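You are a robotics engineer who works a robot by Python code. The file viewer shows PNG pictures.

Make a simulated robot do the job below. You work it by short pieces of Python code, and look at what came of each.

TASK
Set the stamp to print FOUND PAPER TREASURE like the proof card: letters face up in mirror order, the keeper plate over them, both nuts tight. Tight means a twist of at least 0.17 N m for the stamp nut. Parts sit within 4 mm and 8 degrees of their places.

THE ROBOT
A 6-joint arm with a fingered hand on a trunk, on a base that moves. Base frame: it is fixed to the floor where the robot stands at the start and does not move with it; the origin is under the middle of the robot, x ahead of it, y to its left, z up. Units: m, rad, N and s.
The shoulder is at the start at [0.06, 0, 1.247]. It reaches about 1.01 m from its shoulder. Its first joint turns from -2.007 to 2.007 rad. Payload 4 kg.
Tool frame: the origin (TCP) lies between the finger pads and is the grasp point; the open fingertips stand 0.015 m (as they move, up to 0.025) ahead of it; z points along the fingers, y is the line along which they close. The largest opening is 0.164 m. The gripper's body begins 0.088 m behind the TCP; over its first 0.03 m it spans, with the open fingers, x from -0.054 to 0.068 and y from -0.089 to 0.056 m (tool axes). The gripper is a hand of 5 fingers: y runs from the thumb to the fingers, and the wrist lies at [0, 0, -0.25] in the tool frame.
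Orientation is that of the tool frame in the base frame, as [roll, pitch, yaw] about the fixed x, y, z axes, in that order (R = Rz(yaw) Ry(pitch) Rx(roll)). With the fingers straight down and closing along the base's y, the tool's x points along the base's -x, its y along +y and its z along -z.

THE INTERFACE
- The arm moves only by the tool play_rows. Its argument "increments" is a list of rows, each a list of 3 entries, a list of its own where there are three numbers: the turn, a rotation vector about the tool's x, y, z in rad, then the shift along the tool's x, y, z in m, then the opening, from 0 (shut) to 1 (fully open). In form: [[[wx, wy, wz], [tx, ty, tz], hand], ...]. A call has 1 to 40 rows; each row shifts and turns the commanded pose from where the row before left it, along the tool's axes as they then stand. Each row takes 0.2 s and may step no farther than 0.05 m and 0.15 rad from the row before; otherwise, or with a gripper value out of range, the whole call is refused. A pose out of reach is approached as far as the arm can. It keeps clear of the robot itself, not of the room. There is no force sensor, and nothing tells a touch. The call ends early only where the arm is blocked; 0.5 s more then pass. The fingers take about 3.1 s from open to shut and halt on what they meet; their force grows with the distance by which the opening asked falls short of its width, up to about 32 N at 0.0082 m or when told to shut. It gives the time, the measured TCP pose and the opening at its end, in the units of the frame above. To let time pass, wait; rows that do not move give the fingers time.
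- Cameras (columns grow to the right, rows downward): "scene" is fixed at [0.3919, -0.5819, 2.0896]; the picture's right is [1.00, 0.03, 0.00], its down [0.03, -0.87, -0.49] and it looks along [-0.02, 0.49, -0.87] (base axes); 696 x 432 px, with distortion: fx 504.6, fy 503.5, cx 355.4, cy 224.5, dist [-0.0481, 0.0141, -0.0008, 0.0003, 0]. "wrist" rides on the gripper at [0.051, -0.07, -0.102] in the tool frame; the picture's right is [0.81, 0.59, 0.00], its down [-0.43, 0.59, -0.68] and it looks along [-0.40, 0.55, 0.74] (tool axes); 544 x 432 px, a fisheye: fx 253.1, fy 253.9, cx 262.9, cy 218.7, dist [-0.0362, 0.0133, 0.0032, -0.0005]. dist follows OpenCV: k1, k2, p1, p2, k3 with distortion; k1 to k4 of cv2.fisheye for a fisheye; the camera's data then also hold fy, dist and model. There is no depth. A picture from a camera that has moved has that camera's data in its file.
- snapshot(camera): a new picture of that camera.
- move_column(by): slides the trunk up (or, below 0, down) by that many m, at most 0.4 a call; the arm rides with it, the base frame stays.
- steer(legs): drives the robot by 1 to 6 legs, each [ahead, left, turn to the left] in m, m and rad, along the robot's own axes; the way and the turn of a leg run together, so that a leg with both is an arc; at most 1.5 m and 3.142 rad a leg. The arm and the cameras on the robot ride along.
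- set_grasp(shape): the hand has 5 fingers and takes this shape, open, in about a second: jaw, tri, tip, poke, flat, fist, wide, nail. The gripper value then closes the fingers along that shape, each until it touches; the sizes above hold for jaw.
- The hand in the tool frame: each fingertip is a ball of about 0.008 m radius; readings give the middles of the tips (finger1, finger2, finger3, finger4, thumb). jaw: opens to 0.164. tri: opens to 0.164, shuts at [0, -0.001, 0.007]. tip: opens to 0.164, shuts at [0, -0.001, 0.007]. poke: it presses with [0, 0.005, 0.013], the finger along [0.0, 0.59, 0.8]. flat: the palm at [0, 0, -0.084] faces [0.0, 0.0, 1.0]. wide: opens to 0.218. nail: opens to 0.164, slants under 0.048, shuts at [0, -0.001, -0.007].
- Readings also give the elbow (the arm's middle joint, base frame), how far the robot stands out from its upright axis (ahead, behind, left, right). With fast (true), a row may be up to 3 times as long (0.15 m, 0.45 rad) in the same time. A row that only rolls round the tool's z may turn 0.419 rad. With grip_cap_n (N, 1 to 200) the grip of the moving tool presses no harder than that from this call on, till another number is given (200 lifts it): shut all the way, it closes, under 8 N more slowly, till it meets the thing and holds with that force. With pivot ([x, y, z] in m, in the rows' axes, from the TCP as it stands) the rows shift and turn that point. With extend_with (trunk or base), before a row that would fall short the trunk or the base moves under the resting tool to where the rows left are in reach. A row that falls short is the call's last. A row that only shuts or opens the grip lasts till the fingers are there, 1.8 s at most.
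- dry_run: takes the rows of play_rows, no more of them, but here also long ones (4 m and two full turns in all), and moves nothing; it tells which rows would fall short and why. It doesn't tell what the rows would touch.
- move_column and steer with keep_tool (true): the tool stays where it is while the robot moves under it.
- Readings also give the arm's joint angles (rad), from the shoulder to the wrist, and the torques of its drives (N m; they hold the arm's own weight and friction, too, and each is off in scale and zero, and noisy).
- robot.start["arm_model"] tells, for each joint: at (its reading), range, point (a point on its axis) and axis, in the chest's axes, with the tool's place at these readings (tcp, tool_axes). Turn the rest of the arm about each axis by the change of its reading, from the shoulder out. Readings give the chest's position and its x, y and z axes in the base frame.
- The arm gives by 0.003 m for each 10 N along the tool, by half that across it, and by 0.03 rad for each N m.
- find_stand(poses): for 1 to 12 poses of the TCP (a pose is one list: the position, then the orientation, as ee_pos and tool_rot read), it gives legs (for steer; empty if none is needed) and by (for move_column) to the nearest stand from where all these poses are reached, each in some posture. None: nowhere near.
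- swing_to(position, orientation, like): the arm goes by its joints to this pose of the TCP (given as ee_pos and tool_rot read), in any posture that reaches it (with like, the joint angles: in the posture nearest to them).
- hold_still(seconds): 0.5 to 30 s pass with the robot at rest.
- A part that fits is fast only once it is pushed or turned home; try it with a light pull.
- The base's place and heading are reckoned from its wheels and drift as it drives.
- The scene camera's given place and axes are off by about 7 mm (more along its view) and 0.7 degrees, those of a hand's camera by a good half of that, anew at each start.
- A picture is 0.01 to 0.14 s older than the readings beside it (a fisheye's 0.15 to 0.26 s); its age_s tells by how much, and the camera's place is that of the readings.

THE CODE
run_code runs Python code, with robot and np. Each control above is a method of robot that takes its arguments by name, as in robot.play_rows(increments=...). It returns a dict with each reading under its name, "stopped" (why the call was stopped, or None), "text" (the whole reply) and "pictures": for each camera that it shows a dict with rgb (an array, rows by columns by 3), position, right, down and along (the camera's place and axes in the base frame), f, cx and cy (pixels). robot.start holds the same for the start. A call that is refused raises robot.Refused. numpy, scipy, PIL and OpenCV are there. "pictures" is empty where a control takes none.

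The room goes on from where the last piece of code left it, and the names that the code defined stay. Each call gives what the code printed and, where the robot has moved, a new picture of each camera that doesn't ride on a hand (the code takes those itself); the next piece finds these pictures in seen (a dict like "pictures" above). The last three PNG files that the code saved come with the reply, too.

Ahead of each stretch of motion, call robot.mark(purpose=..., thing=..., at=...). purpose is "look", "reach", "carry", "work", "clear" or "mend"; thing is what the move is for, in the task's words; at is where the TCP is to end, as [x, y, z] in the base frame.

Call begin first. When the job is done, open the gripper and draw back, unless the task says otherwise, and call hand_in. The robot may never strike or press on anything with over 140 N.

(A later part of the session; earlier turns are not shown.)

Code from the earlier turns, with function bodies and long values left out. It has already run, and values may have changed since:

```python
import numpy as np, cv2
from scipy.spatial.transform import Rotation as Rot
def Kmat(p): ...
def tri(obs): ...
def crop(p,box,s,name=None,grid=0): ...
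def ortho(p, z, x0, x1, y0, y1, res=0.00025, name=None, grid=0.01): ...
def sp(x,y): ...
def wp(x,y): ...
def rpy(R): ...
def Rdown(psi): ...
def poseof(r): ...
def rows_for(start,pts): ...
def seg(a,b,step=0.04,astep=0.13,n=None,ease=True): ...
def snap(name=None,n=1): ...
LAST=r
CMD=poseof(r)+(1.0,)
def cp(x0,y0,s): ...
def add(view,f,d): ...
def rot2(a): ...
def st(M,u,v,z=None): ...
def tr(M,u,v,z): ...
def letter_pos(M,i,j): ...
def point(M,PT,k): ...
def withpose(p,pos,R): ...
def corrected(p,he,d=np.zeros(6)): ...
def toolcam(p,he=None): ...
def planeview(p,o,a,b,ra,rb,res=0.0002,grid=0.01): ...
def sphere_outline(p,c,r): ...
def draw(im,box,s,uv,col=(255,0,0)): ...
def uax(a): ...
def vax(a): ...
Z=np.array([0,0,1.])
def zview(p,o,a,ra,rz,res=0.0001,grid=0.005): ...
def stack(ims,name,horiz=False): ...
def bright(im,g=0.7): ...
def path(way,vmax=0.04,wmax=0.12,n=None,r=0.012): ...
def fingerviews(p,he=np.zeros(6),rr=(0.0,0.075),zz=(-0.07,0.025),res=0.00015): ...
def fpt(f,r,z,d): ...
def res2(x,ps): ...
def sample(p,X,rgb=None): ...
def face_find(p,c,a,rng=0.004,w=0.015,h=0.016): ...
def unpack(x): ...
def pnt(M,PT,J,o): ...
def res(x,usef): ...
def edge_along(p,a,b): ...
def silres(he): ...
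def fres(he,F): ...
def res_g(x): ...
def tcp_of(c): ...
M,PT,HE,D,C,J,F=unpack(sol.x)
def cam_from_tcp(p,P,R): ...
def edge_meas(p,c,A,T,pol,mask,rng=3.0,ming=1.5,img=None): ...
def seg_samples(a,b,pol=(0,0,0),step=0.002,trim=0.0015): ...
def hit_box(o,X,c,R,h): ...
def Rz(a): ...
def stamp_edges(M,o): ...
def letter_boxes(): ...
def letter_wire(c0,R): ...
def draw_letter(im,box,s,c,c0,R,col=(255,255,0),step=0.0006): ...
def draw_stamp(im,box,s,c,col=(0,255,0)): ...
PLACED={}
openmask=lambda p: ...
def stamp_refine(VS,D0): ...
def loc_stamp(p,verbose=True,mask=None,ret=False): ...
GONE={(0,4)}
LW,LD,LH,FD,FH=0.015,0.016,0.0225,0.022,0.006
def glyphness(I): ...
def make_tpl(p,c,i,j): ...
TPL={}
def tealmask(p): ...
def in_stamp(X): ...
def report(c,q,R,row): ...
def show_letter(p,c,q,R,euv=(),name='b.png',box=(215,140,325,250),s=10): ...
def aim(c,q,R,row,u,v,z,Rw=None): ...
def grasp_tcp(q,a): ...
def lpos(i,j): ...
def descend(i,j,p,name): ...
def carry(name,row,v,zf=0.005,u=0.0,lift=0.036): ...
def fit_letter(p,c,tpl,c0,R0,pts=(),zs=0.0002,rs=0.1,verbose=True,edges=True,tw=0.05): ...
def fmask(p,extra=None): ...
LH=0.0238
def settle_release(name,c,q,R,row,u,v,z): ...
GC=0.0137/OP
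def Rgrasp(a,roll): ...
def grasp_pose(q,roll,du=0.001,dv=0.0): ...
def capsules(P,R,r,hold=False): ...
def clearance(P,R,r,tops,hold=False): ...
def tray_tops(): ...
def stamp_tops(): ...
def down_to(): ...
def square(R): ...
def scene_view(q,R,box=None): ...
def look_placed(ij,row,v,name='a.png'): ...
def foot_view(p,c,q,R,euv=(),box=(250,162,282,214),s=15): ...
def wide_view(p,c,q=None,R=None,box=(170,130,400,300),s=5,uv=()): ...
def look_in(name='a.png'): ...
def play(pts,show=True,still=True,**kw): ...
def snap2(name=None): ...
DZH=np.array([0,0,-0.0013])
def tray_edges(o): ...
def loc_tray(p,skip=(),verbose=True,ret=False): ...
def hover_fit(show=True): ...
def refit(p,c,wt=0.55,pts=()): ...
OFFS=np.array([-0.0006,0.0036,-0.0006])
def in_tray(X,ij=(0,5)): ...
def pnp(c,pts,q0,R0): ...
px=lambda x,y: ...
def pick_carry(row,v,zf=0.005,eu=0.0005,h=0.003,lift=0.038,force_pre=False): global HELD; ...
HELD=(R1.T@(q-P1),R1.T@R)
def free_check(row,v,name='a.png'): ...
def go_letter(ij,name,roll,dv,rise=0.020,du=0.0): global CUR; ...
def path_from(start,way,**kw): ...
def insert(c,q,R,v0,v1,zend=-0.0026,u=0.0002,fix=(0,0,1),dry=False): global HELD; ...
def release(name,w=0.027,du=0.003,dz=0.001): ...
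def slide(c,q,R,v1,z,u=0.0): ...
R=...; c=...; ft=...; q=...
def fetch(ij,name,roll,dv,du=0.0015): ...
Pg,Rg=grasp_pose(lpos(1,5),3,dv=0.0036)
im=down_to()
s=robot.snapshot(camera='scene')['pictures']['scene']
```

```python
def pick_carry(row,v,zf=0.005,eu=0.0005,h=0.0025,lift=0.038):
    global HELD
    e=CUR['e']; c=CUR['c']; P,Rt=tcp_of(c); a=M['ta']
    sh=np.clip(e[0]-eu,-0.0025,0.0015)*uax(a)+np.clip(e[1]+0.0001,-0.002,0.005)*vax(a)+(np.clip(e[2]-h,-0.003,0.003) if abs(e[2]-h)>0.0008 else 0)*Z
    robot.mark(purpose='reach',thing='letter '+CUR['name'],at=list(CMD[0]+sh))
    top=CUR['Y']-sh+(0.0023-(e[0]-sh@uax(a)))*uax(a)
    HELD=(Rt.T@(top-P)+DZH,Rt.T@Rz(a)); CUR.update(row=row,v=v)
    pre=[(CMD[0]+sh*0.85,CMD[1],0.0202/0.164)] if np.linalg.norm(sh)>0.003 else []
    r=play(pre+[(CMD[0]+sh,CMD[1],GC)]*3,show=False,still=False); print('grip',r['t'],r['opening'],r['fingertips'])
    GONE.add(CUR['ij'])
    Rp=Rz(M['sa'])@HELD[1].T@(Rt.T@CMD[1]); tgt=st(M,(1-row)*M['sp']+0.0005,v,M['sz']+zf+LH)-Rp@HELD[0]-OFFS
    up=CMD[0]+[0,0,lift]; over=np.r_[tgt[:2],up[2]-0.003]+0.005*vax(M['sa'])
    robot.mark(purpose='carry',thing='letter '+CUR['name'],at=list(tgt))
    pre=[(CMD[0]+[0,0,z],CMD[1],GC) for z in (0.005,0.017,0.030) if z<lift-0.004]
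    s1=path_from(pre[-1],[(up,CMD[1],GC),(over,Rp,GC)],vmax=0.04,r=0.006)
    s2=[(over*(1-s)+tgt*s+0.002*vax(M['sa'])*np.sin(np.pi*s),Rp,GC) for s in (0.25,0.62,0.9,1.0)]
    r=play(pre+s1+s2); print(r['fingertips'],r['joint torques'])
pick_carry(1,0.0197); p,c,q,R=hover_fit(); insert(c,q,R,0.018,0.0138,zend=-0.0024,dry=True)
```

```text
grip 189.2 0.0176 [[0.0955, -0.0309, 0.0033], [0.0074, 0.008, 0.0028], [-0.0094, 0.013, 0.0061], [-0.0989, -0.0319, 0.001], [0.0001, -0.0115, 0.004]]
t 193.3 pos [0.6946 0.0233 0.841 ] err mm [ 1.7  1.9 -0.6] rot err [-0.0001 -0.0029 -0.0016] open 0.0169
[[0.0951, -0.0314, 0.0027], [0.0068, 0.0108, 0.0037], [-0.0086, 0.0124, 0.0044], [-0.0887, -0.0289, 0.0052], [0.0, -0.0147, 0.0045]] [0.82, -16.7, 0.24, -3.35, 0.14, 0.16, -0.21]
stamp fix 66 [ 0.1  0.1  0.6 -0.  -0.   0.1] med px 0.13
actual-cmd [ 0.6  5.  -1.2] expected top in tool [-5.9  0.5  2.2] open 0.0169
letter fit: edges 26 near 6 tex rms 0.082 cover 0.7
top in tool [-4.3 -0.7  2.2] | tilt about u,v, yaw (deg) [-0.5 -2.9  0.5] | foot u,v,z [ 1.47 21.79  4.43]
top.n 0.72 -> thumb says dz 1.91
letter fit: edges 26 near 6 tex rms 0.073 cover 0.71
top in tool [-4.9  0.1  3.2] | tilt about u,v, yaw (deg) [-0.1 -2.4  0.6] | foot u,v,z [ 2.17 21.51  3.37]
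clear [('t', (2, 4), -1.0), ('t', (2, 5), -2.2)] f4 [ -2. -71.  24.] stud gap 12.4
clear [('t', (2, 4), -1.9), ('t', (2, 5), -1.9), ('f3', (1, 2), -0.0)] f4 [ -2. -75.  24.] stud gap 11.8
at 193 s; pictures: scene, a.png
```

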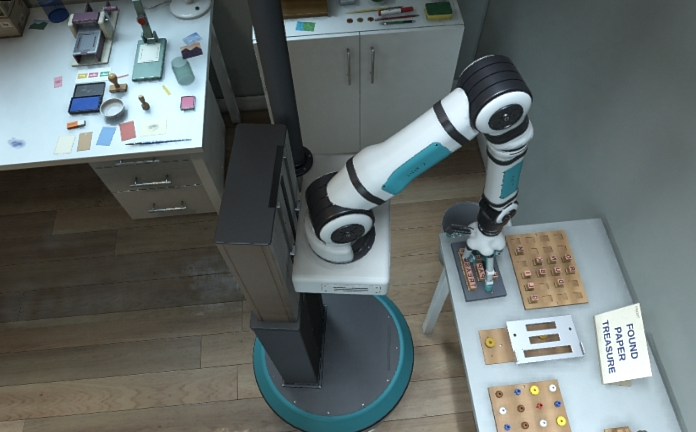

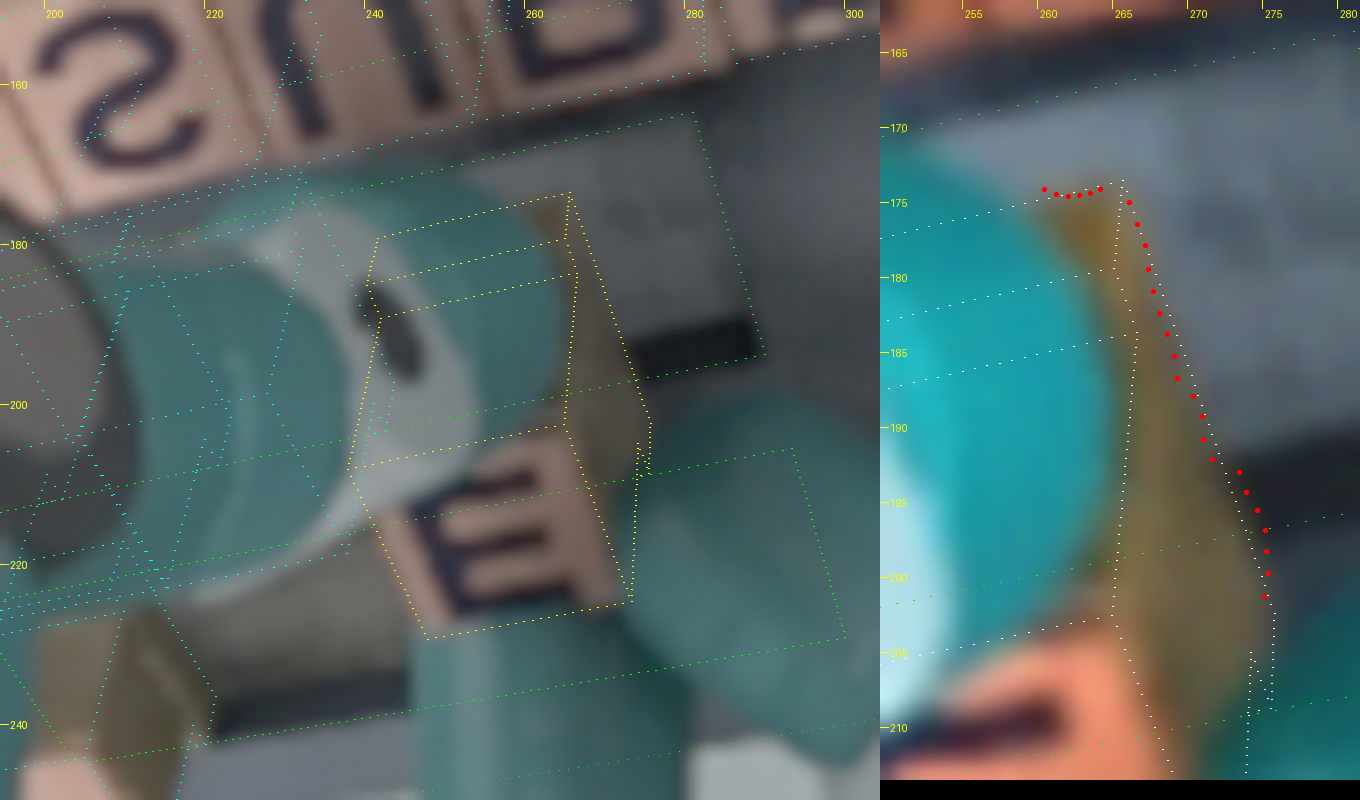

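```python
r=insert(c,q,R,0.0185,0.0185,zend=-0.0024,fix=(0,0.7,1)); p,c,q,R=look_in()
```

```text
clear [('t', (2, 4), 0.0), ('t', (2, 5), -1.3)] f4 [ -2. -70.  24.] stud gap 11.9
clear [('t', (2, 4), 0.0), ('t', (2, 5), -1.3)] f4 [ -2. -70.  24.] stud gap 11.9
t 194.8 pos [0.6936 0.0199 0.8365] err mm [1.7 1.8 0.6] rot err [ 0.0022 -0.006   0.0011] open 0.0176
[0.68, -15.17, -0.05, -3.23, 0.16, 0.18, -0.14]
stamp fix 40 [-1.4 -0.2 -0.7 -0.   0.   0. ] med px 0.08
actual-cmd [0.5 3.2 0.2]
if rigid: top in tool [-4.9  0.1  3.2] | tilt about u,v, yaw (deg) [-0.1 -0.9  0. ] | foot u,v,z [-0.55 16.81 -0.98]
letter fit: edges 0 near 0 tex rms 0.078 cover 0.7
seen:     top in tool [-5.6  0.8  3.2] | tilt about u,v, yaw (deg) [0.1 0.5 0.1] | foot u,v,z [-0.19 16.48 -1.  ]
at 195 s; pictures: scene, a.png
```

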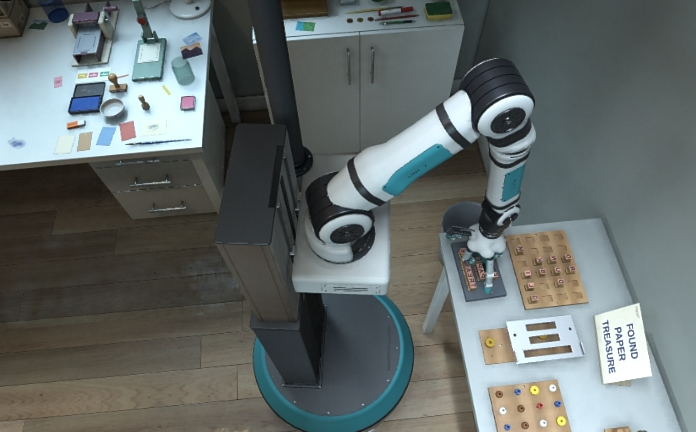

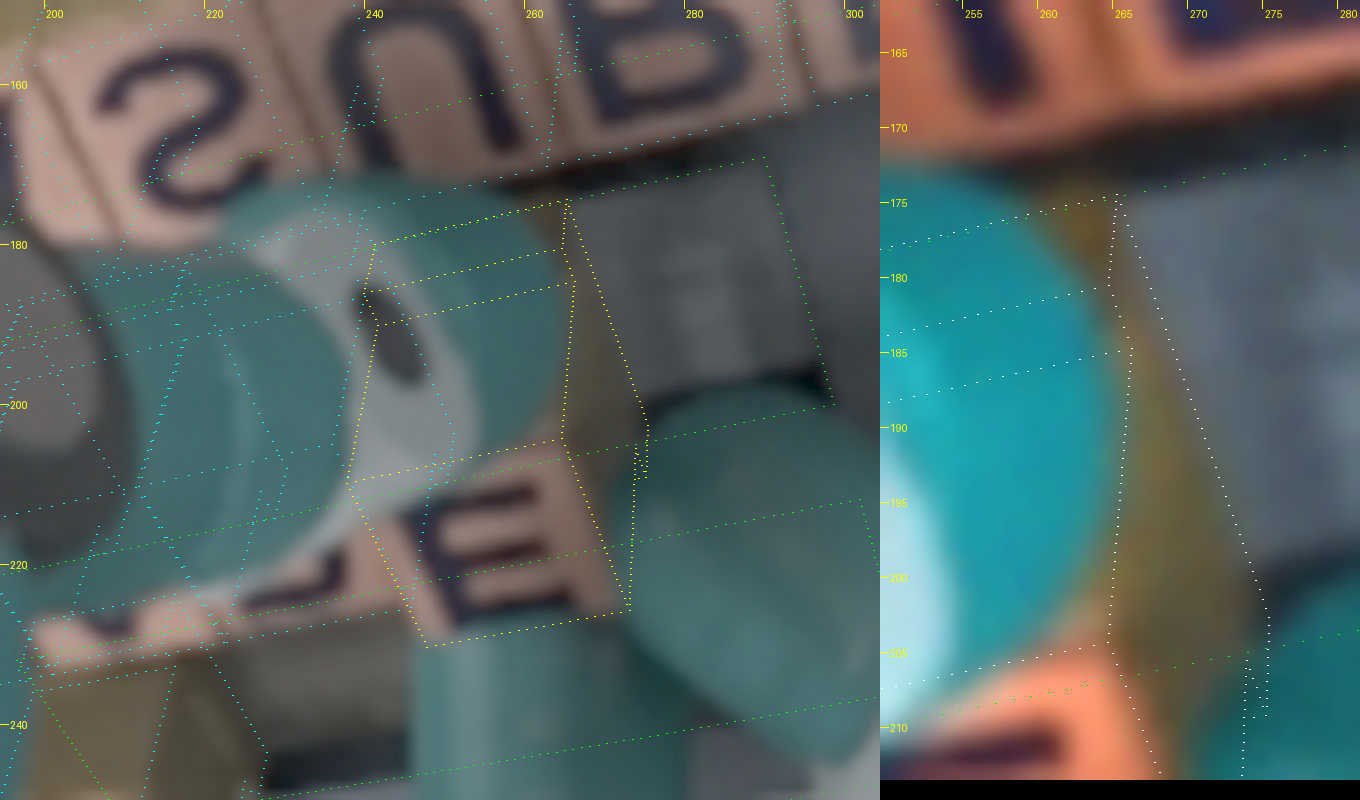

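```python
def ease(du,dv=0.0,up=0.0018,down=0.0005):
    sa=M['sa']; b=CMD[0].copy(); s=du*uax(sa)+dv*vax(sa); robot.mark(purpose='mend',thing='letter '+CUR['name'],at=list(b+s-down*Z))
    r=play([(b+up*Z+0.6*s,CMD[1],CMD[2]),(b+0.5*up*Z+s,CMD[1],CMD[2]),(b-down*Z+s,CMD[1],CMD[2])]); print(r['joint torques']); return r
r=ease(0.0014); p,c,q,R=look_in()
```

```text
t 196.1 pos [0.6934 0.02   0.8365] err mm [0.2 1.6 1.1] rot err [ 0.0013 -0.0065  0.0001] open 0.0177
[1.37, -15.15, 0.09, -3.42, 0.12, -0.05, -0.18]
stamp fix 43 [-1.2  1.4 -1.1  0.1  0.  -0. ] med px 0.11
actual-cmd [-0.2  3.8  0.4]
if rigid: top in tool [-4.9  0.1  3.2] | tilt about u,v, yaw (deg) [-0.2 -0.9  0.1] | foot u,v,z [ 0.23 17.45 -1.28]
letter fit: edges 0 near 0 tex rms 0.077 cover 0.72
seen:     top in tool [-5.7  0.7  3.3] | tilt about u,v, yaw (deg) [0.4 0.9 0.1] | foot u,v,z [ 0.37 17.15 -1.31]
at 196 s; pictures: scene, a.png
```

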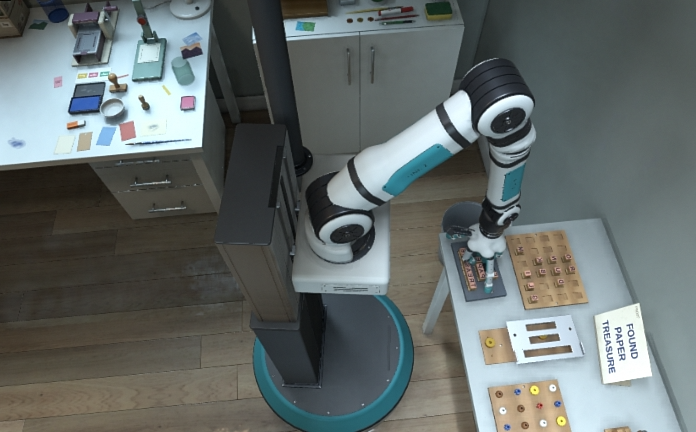

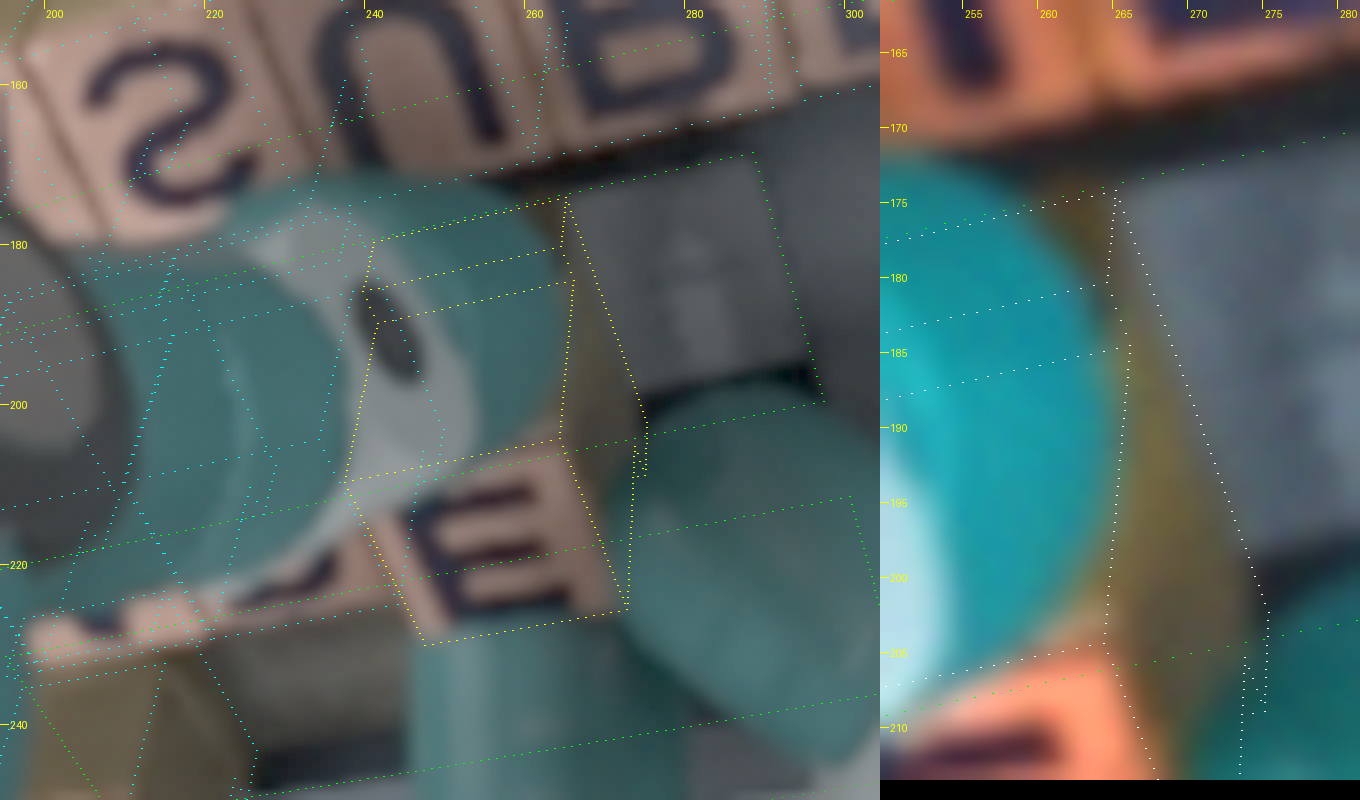

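```python
r=ease(0.0015,up=0.003,down=0.0); p,c,q,R=look_in()
```

```text
t 197.4 pos [0.6945 0.02   0.8356] err mm [-0.2  1.3  0.2] rot err [ 0.0018 -0.0074  0.0001] open 0.0178
[0.92, -17.01, -0.05, -3.62, 0.12, 0.07, -0.17]
stamp fix 42 [-0.4 -0.  -0.6  0.1  0.   0. ] med px 0.08
actual-cmd [-0.4  3.1 -1.2]
if rigid: top in tool [-4.9  0.1  3.2] | tilt about u,v, yaw (deg) [-0.1 -1.   0.1] | foot u,v,z [ 1.42 16.86 -2.88]
letter fit: edges 0 near 0 tex rms 0.082 cover 0.71
seen:     top in tool [-5.4 -0.2  3.3] | tilt about u,v, yaw (deg) [ 0.1 -0.7 -0.3] | foot u,v,z [ 1.19 16.35 -2.88]
at 197 s; pictures: scene, a.png
```

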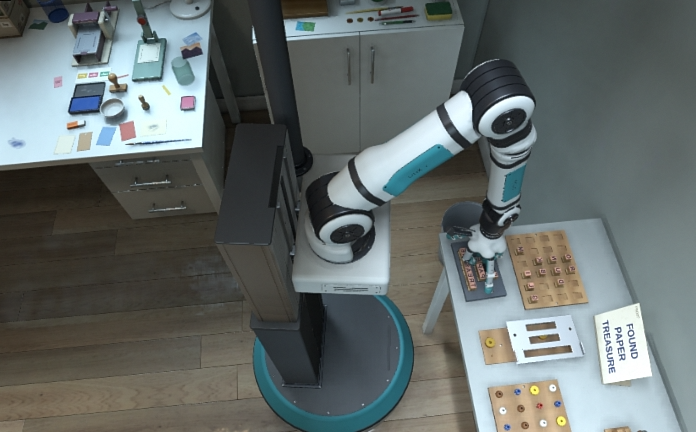

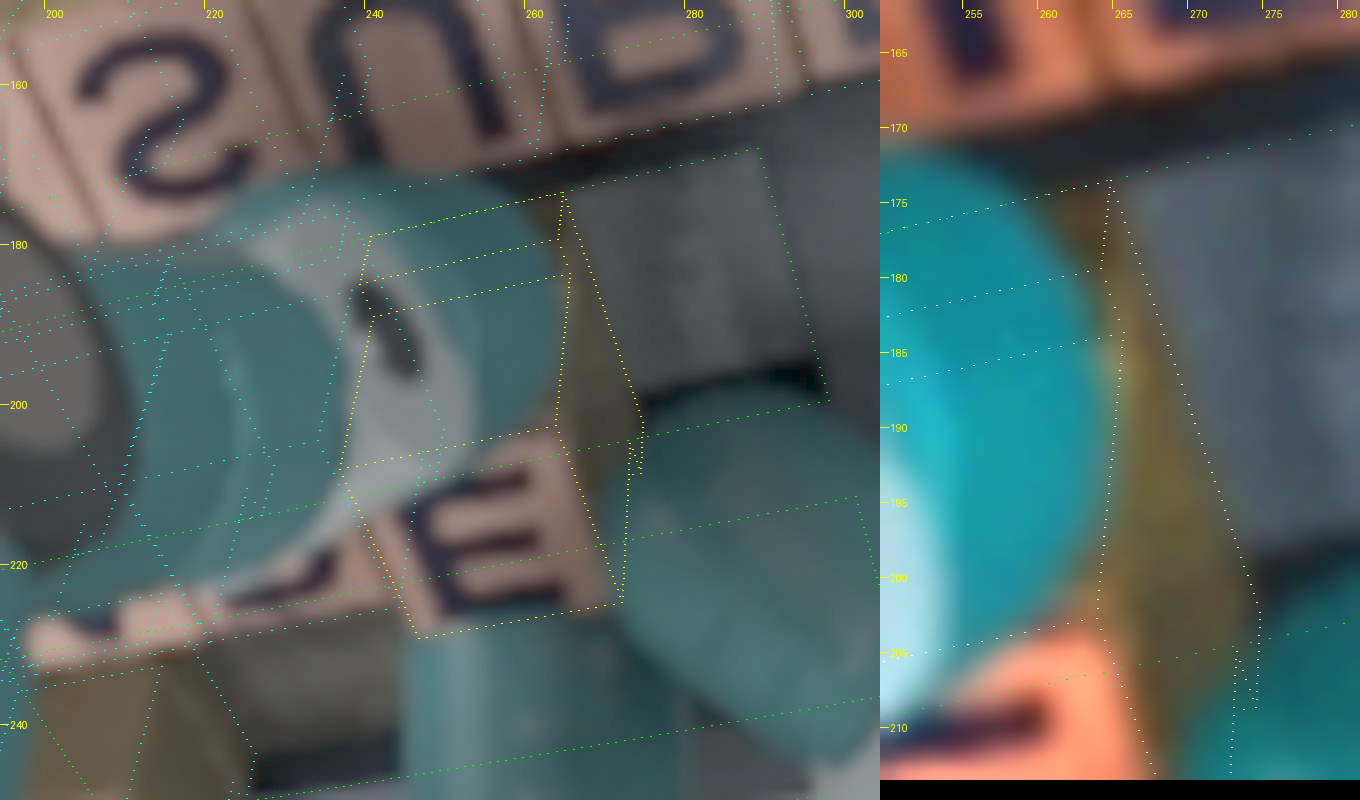

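```python
r=slide(c,q,R,0.0127,-0.0038,u=0.0009); p,c,q,R=look_in('b.png')
ft=in_stamp(q-R[:,2]*LH)
if ft[2]<-0.002 and abs(ft[0])<0.002:
    r=release('E',w=0.027,du=0.003,dz=0.002); p,c,q,R,ft=free_check(1,0.0145)
```

```text
t 198.1 pos [0.6961 0.0165 0.8331] err mm [ 1.   1.5 -1.4] rot err [ 0.0047 -0.0023  0.001 ] open 0.0178
[1.22, -17.01, -0.47, -4.09, 0.07, -0.12, -0.12]
stamp fix 37 [-0.4  2.2 -0.7  0.   0.   0. ] med px 0.06
actual-cmd [ 0.   4.5 -1.1]
if rigid: top in tool [-4.9  0.1  3.2] | tilt about u,v, yaw (deg) [ 0.  -0.9  0.1] | foot u,v,z [ 1.78 14.52 -3.73]
letter fit: edges 0 near 0 tex rms 0.075 cover 0.69
seen:     top in tool [-5.4 -0.2  3.3] | tilt about u,v, yaw (deg) [ 0.4 -0.3  0.1] | foot u,v,z [ 1.4  14.05 -3.74]
open 200.0 0.0263 [[0.103, -0.0334, -0.0019], [0.0124, 0.0148, 0.0044], [-0.0111, 0.0162, 0.0061], [-0.1042, -0.0343, -0.0042], [0.0002, -0.0208, 0.0067]]
stamp fix 44 [-1.   0.1 -1.5  0.1  0.1 -0. ] med px 0.08
letter fit: edges 0 near 0 tex rms 0.071 cover 0.89
top in tool [-3.5 -3.5  6.4] | tilt about u,v, yaw (deg) [ 0.  -0.2 -0.1] | foot u,v,z [-0.81 14.66 -5.55]
f1 [-62.9  91.8   5.2] f2 [11.4 20.9  0.6] f3 [20.2 -1.  -0.2] f4 [   2.2 -104.6   15.7] th [-18.5  -2.    0.2]
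at 200 s; pictures: scene, b.png, a.png
```

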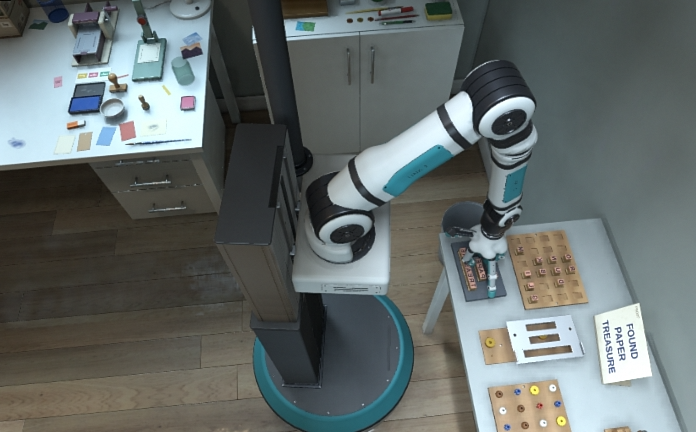

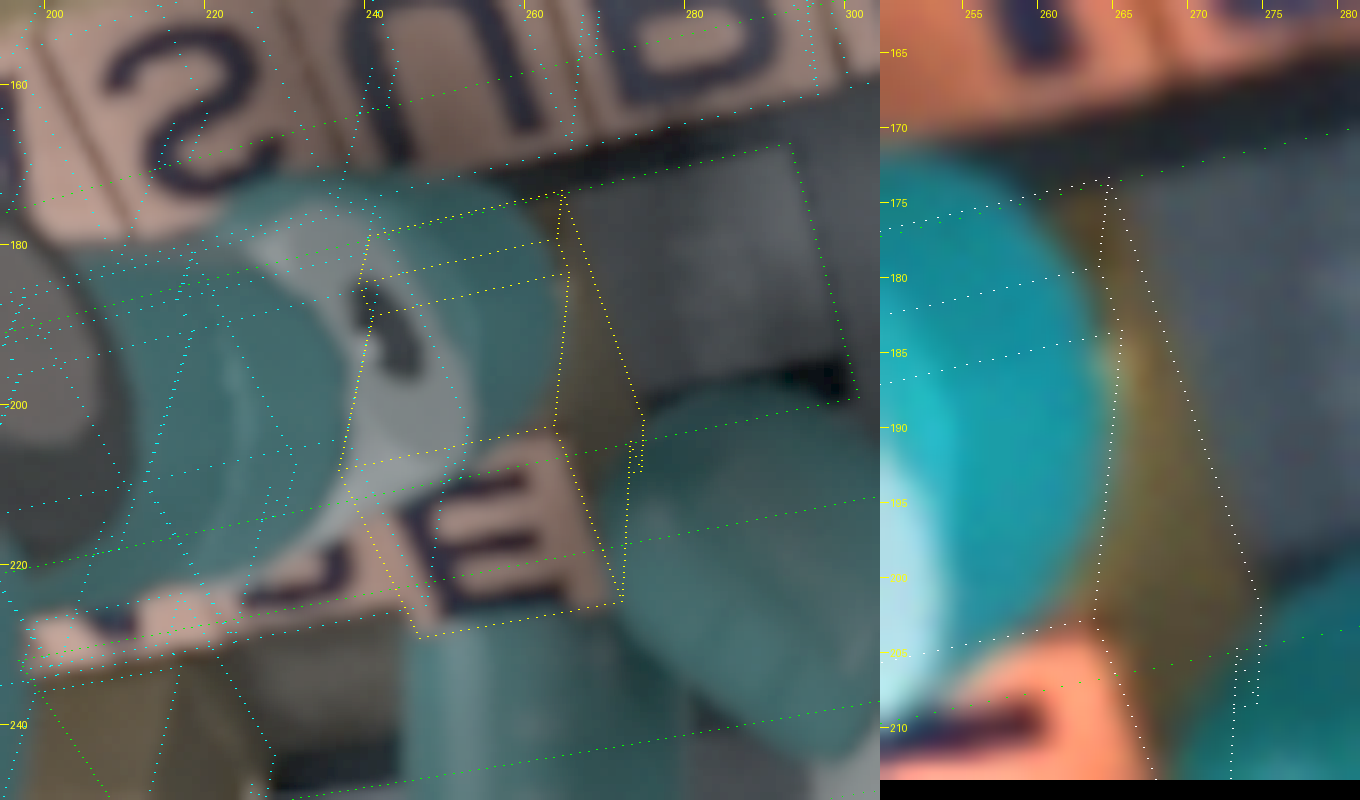

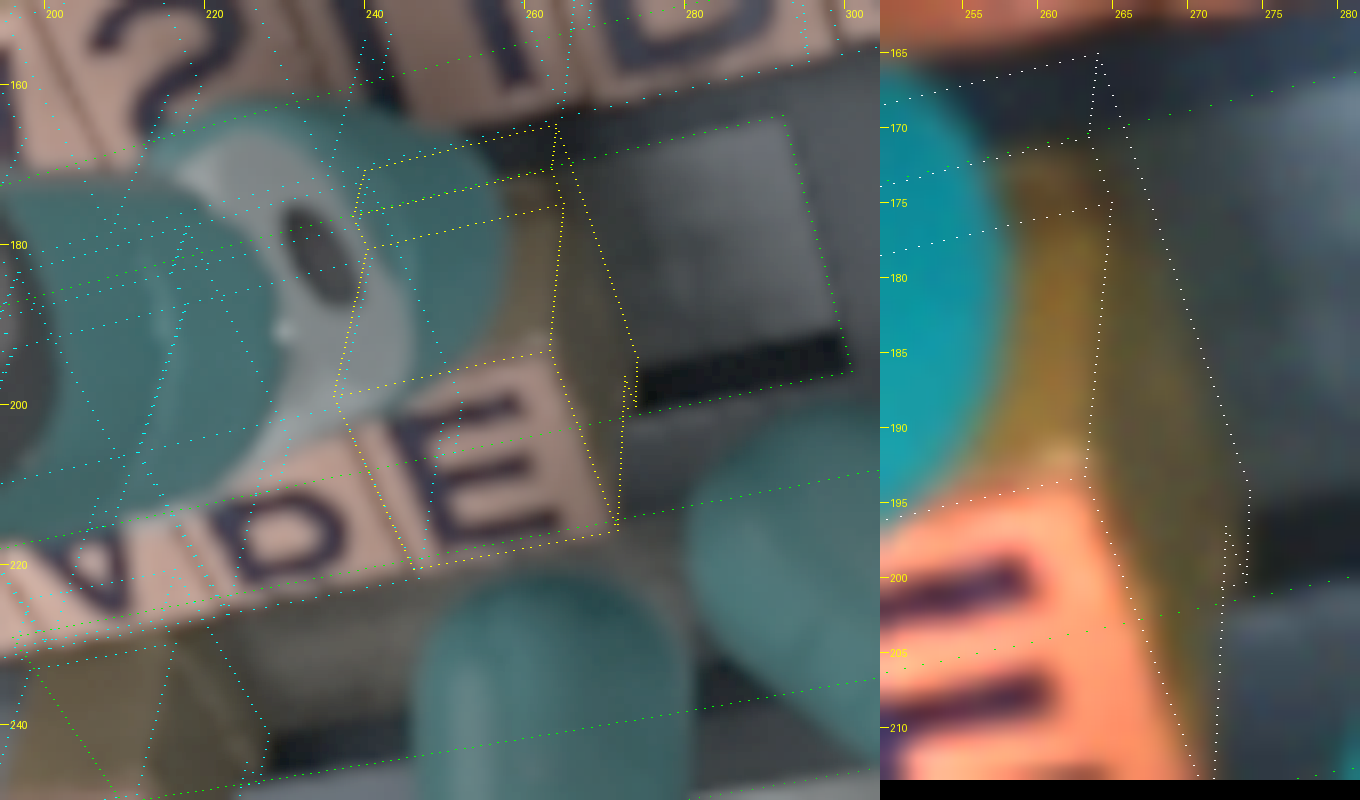

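```python
PLACED[(1,3)]=0.0145; PLACED[(1,2)]=-0.0007; PLACED[(1,1)]=-0.0159; PLACED[(1,0)]=-0.0311
fetch((0,3),'R',0,0.003,du=0.0005)
```

```text
clearance [('t', (1, 3), 2.7), ('f2', (0, 2), 0.1), ('f3', (0, 3), 1.8)]
t 203.1 pos [0.9534 0.0015 0.8501] err mm [ 1.5  1.5 -0.4] rot err [-0.0016  0.001  -0.0026] open 0.0237
[[0.1096, -0.0359, -0.0079], [0.0122, 0.0165, 0.0064], [-0.0105, 0.0161, 0.0057], [-0.113, -0.036, -0.012], [-0.0008, -0.0197, 0.0063]]
empty True
tray fix 7 28 [1.4 1.1 0.3 0.2 0.1 0.3] med 0.29
actual-cmd [ 2.2  3.7 -0.6] move [ -1.9  -1.1 -18.6]
t 204.5 pos [9.504e-01 7.000e-04 8.315e-01] err mm [ 0.5  1.9 -0.4] rot err [-0.0016  0.001  -0.0026] open 0.0237
tray fix 4 28 [-1.3 -0.8 -0.6  0.1  0.5  0.2] med 0.2
letter from pinch u,v,z [1.8 3.3 2.8] 0.78 0.02
at 205 s; pictures: scene, a.png
```

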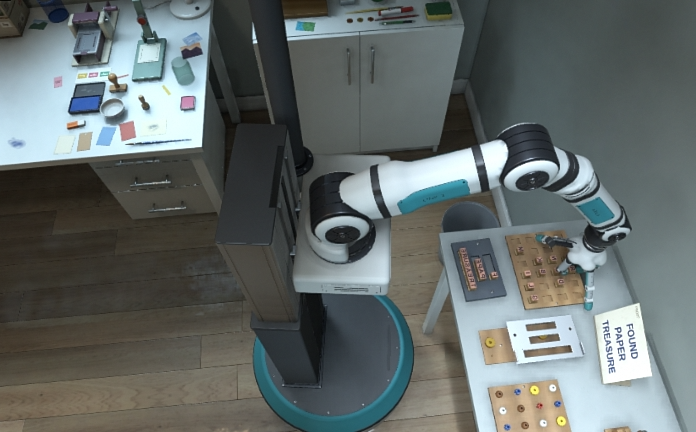

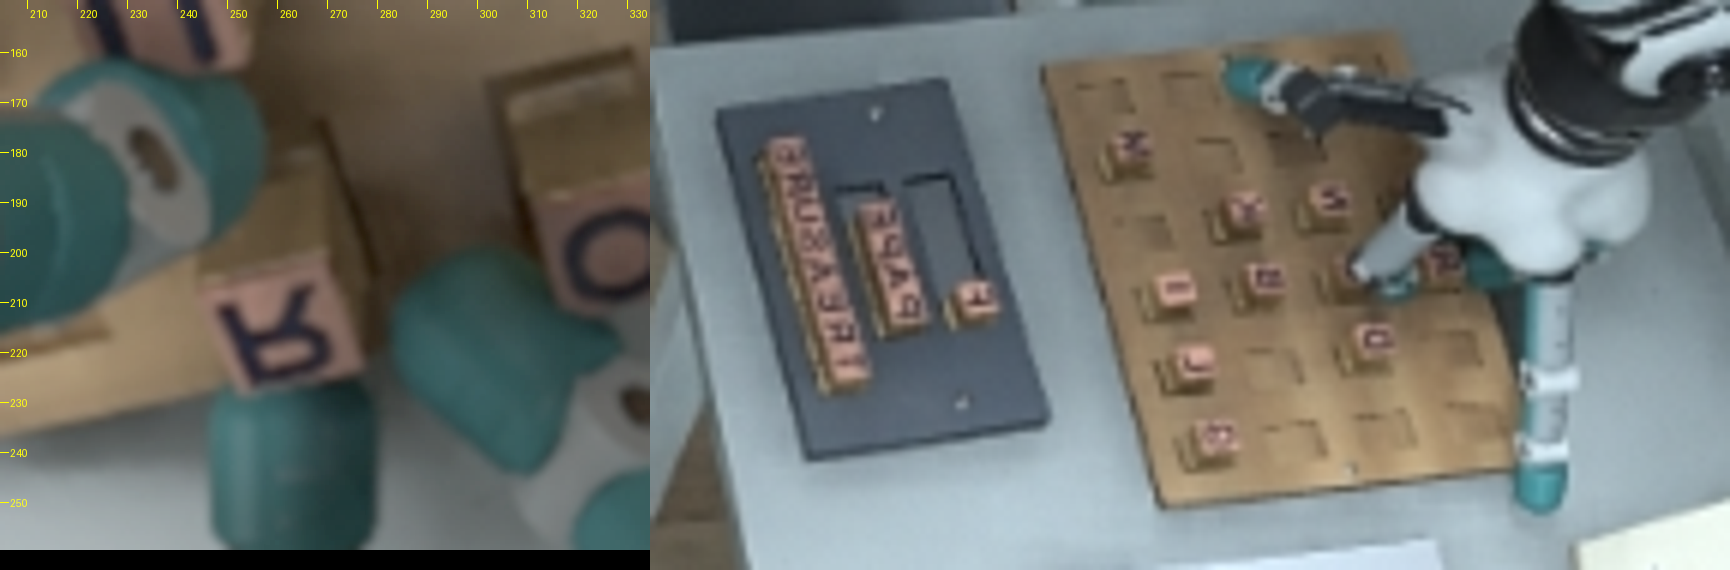

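```python
pick_carry(1,0.034); p,c,q,R=hover_fit(); insert(c,q,R,0.030,0.030,zend=-0.0024,dry=True)
```

```text
grip 206.4 0.0172 [[0.0989, -0.0322, -0.0001], [0.0068, 0.0084, 0.0043], [-0.0091, 0.013, 0.0057], [-0.0953, -0.031, 0.002], [0.0001, -0.0123, 0.0042]]
t 210.5 pos [0.6912 0.0374 0.8423] err mm [0.8 2.2 0.7] rot err [-0.0027 -0.0033 -0.0093] open 0.0173
[[0.0886, -0.0295, 0.0055], [0.0066, 0.0087, 0.0046], [-0.0084, 0.012, 0.005], [-0.089, -0.0283, 0.0046], [0.0002, -0.0144, 0.0058]] [0.85, -16.6, 0.28, -3.87, 0.03, 0.08, -0.1]
stamp fix 68 [ 0.2  0.4 -0.8  0.1  0.   0.1] med px 0.16
actual-cmd [-0.1  4.8  0.5] expected top in tool [-5.7  0.5  1.9] open 0.0173
letter fit: edges 25 near 5 tex rms 0.08 cover 0.65
top in tool [-5.5 -0.6  1.9] | tilt about u,v, yaw (deg) [ 1.7  0.8 -3.5] | foot u,v,z [-0.23 35.66  6.17]
top.n 1.54 -> thumb says dz 0.83
letter fit: edges 25 near 5 tex rms 0.08 cover 0.66
top in tool [-5.7 -0.2  2.4] | tilt about u,v, yaw (deg) [ 1.8  1.1 -3.5] | foot u,v,z [ 0.07 35.56  5.72]
clear [('t', (2, 5), -1.4), ('t', (2, 6), -1.3), ('f3', (1, 3), 2.7)] f4 [  5. -59.  19.] stud gap 10.5
clear [('t', (2, 5), -1.4), ('t', (2, 6), -1.3), ('f3', (1, 3), 2.7)] f4 [  5. -59.  19.] stud gap 10.5
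at 210 s; pictures: scene, a.png
```

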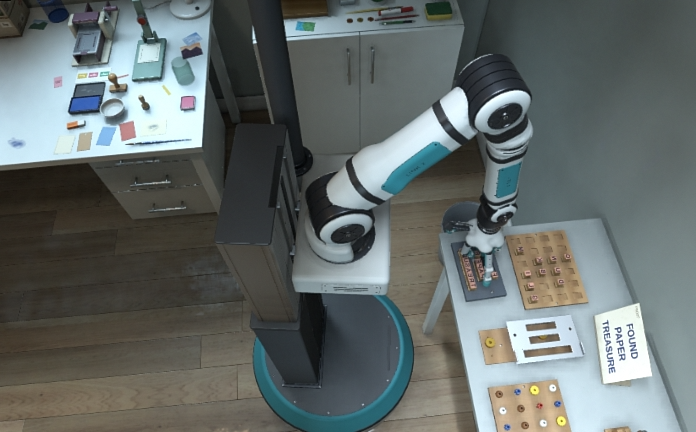

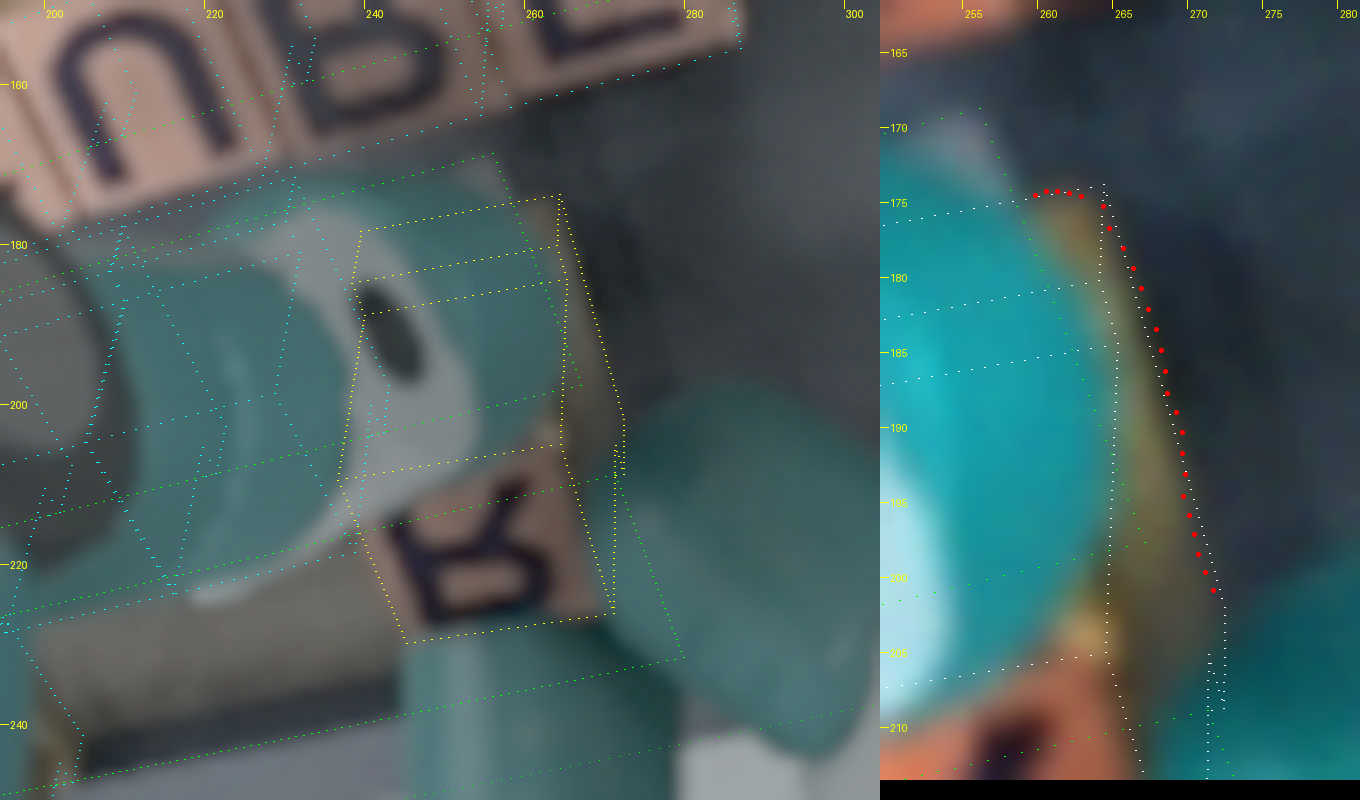

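```python
def stage(c,q,R,v,z=0.002,u=0.0003,fix=(1,0.7,1)):
    global HELD
    row=CUR['row']; w=Rot.from_matrix(Rz(M['sa']).T@R).as_rotvec(); Rw=Rz(M['sa'])@Rot.from_rotvec(w*(1-np.array(fix))).as_matrix()
    T_=aim(c,q,R,row,u,v,z,Rw)+(CMD[2],); Po,Ro=tcp_of(c); HELD=(Ro.T@(q-Po),Ro.T@R)
    robot.mark(purpose='carry',thing='letter '+CUR['name'],at=list(T_[0])); r=play(seg(CMD,T_,n=2)); print(r['joint torques'])
    p=snap(None,8); c=loc_stamp(p); P,Rt=tcp_of(c); print('actual-cmd',((P-CMD[0])*1e3).round(1))
    q,R,euv=fit_letter(p,c,TPL[CUR['ij']],P+Rt@HELD[0],Rt@HELD[1],zs=0.00005,rs=0.03); report(c,q,R,row)
    stack([wide_view(p,c,q,R,(195,150,305,250),8),foot_view(p,c,q,R,euv)],'a.png',True); return p,c,q,R
p,c,q,R=stage(c,q,R,0.0298)
```

```text
t 211.6 pos [0.6906 0.0346 0.8389] err mm [-0.2  4.4  1.2] rot err [ 0.004  -0.0052 -0.0009] open 0.0166
[0.57, -15.49, 0.13, -3.39, 0.06, 0.1, -0.06]
stamp fix 69 [-0.2  0.5 -1.3  0.   0.   0. ] med px 0.09
actual-cmd [-1.7  5.5  0.6]
letter fit: edges 15 near 0 tex rms 0.067 cover 0.69
top in tool [-5.5 -0.7  2.3] | tilt about u,v, yaw (deg) [0.3 0.2 1.9] | foot u,v,z [-1.64 31.08  2.04]
at 212 s; pictures: scene, a.png
```

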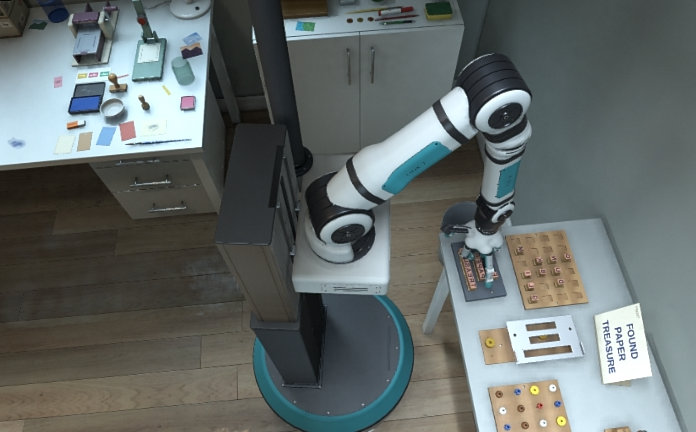

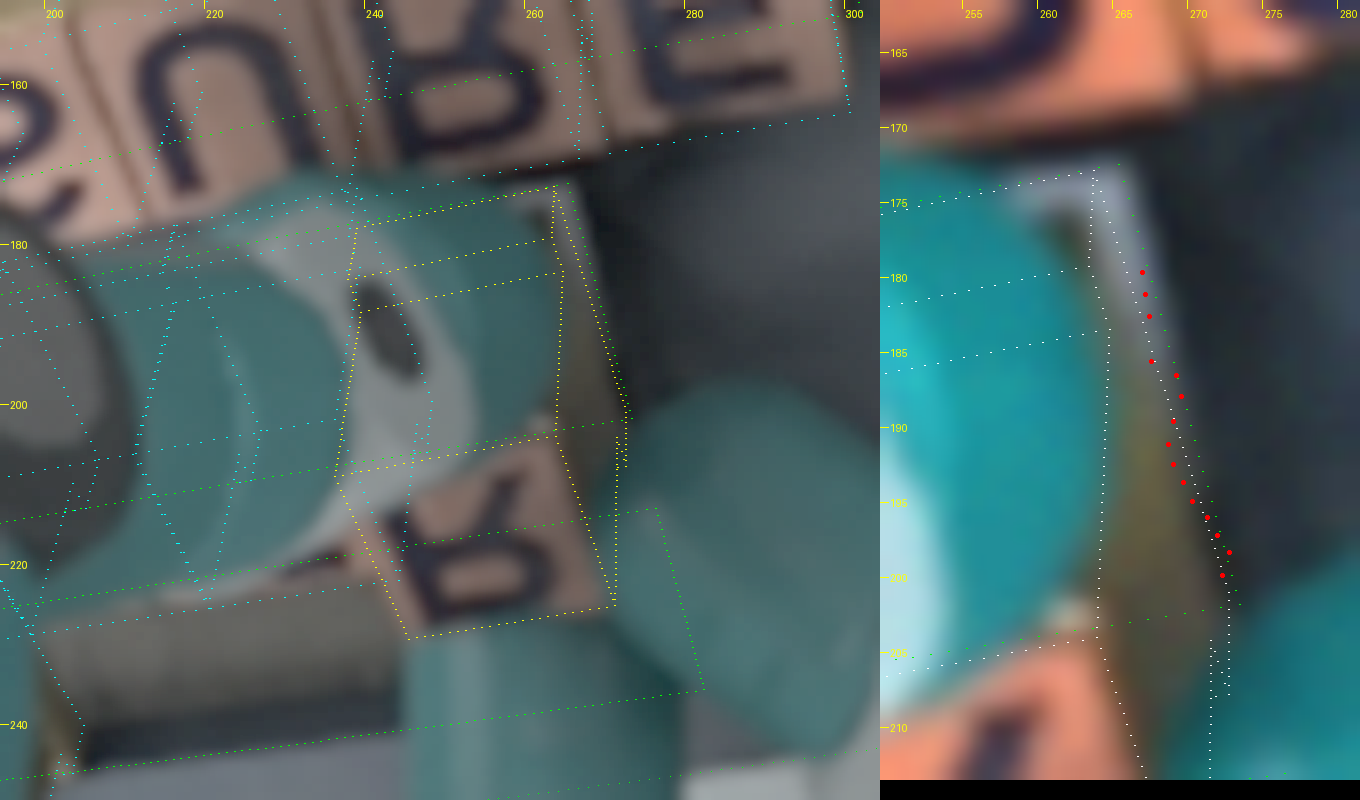

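```python
P,Rt=tcp_of(c)
q,R,euv=fit_letter(p,c,TPL[CUR['ij']],P+Rt@HELD[0],Rt@HELD[1],zs=0.00005,rs=0.05,edges=False,pts=[((-FD/2,LW/2,-LH),np.array([263.0,175.1]))]); report(c,q,R,1)
stack([bright(crop(p,(245,160,285,215),16,None,5),0.5),foot_view(p,c,q,R)],'a.png',True); print(LAST['fingertips'])
```

```text
letter fit: edges 0 near 0 tex rms 0.089 cover 0.64
top in tool [-5.4 -0.7  2.3] | tilt about u,v, yaw (deg) [-1.7 -4.4  2.1] | foot u,v,z [ 0.24 30.29  2.11]
[[0.0886, -0.0295, 0.0055], [0.0066, 0.0087, 0.0046], [-0.0084, 0.012, 0.005], [-0.089, -0.0283, 0.0046], [0.0009, -0.0129, 0.0049]]
at 212 s; pictures: a.png
```

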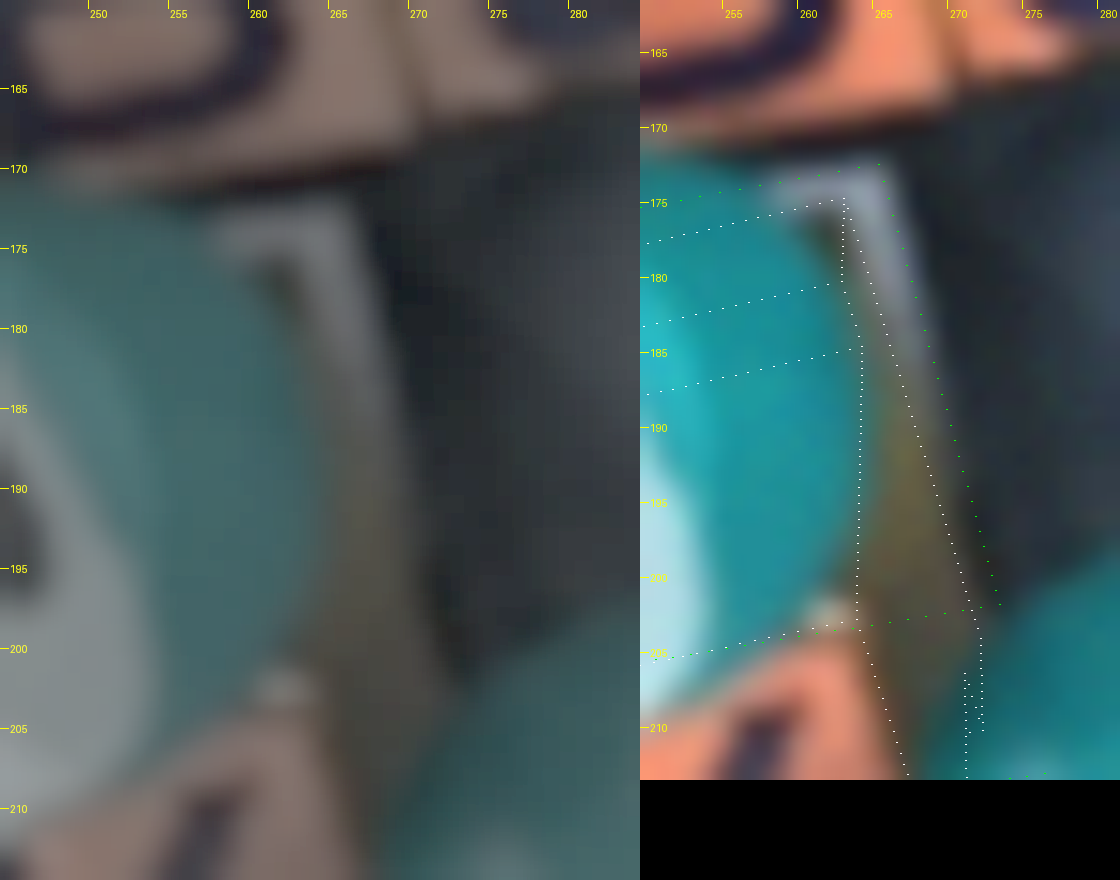

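```python
q,R,euv=fit_letter(p,c,TPL[CUR['ij']],P+Rt@HELD[0],Rt@HELD[1],zs=0.00005,rs=0.05,edges=False,pts=[((-FD/2,LW/2,-LH),np.array([263.6,174.5]))]); report(c,q,R,1)
HELD=(Rt.T@(q-P),Rt.T@R)
W=[aim(c,q,R,1,u,0.0303,z,R)+(CMD[2],) for u,z in ((0.0005,0.0008),(0.0004,-0.001),(0.0002,-0.0028))]
robot.mark(purpose='carry',thing='letter R',at=list(W[-1][0])); r=play(W); print(r['joint torques']); p,c,q,R=look_in()
```

```text
letter fit: edges 0 near 0 tex rms 0.078 cover 0.65
top in tool [-5.4 -0.7  2.3] | tilt about u,v, yaw (deg) [-0.6 -3.2  2.1] | foot u,v,z [-0.25 30.74  2.07]
t 212.9 pos [0.6914 0.0316 0.8349] err mm [0.  1.8 2.1] rot err [ 0.004  -0.0016 -0.001 ] open 0.0165
[1.42, -16.88, -0.13, -3.37, 0.0, -0.11, -0.17]
stamp fix 62 [-0.3  1.2 -0.5  0.   0.   0.1] med px 0.15
actual-cmd [-0.9  4.6  0.1]
if rigid: top in tool [-5.4 -0.7  2.3] | tilt about u,v, yaw (deg) [-0.6 -3.1  1.9] | foot u,v,z [ 0.78 29.28 -3.26]
letter fit: edges 0 near 0 tex rms 0.078 cover 0.62
seen:     top in tool [-5.7 -0.8  2.4] | tilt about u,v, yaw (deg) [-0.3 -2.1  1.8] | foot u,v,z [ 0.35 29.08 -3.3 ]
at 213 s; pictures: scene, a.png
```

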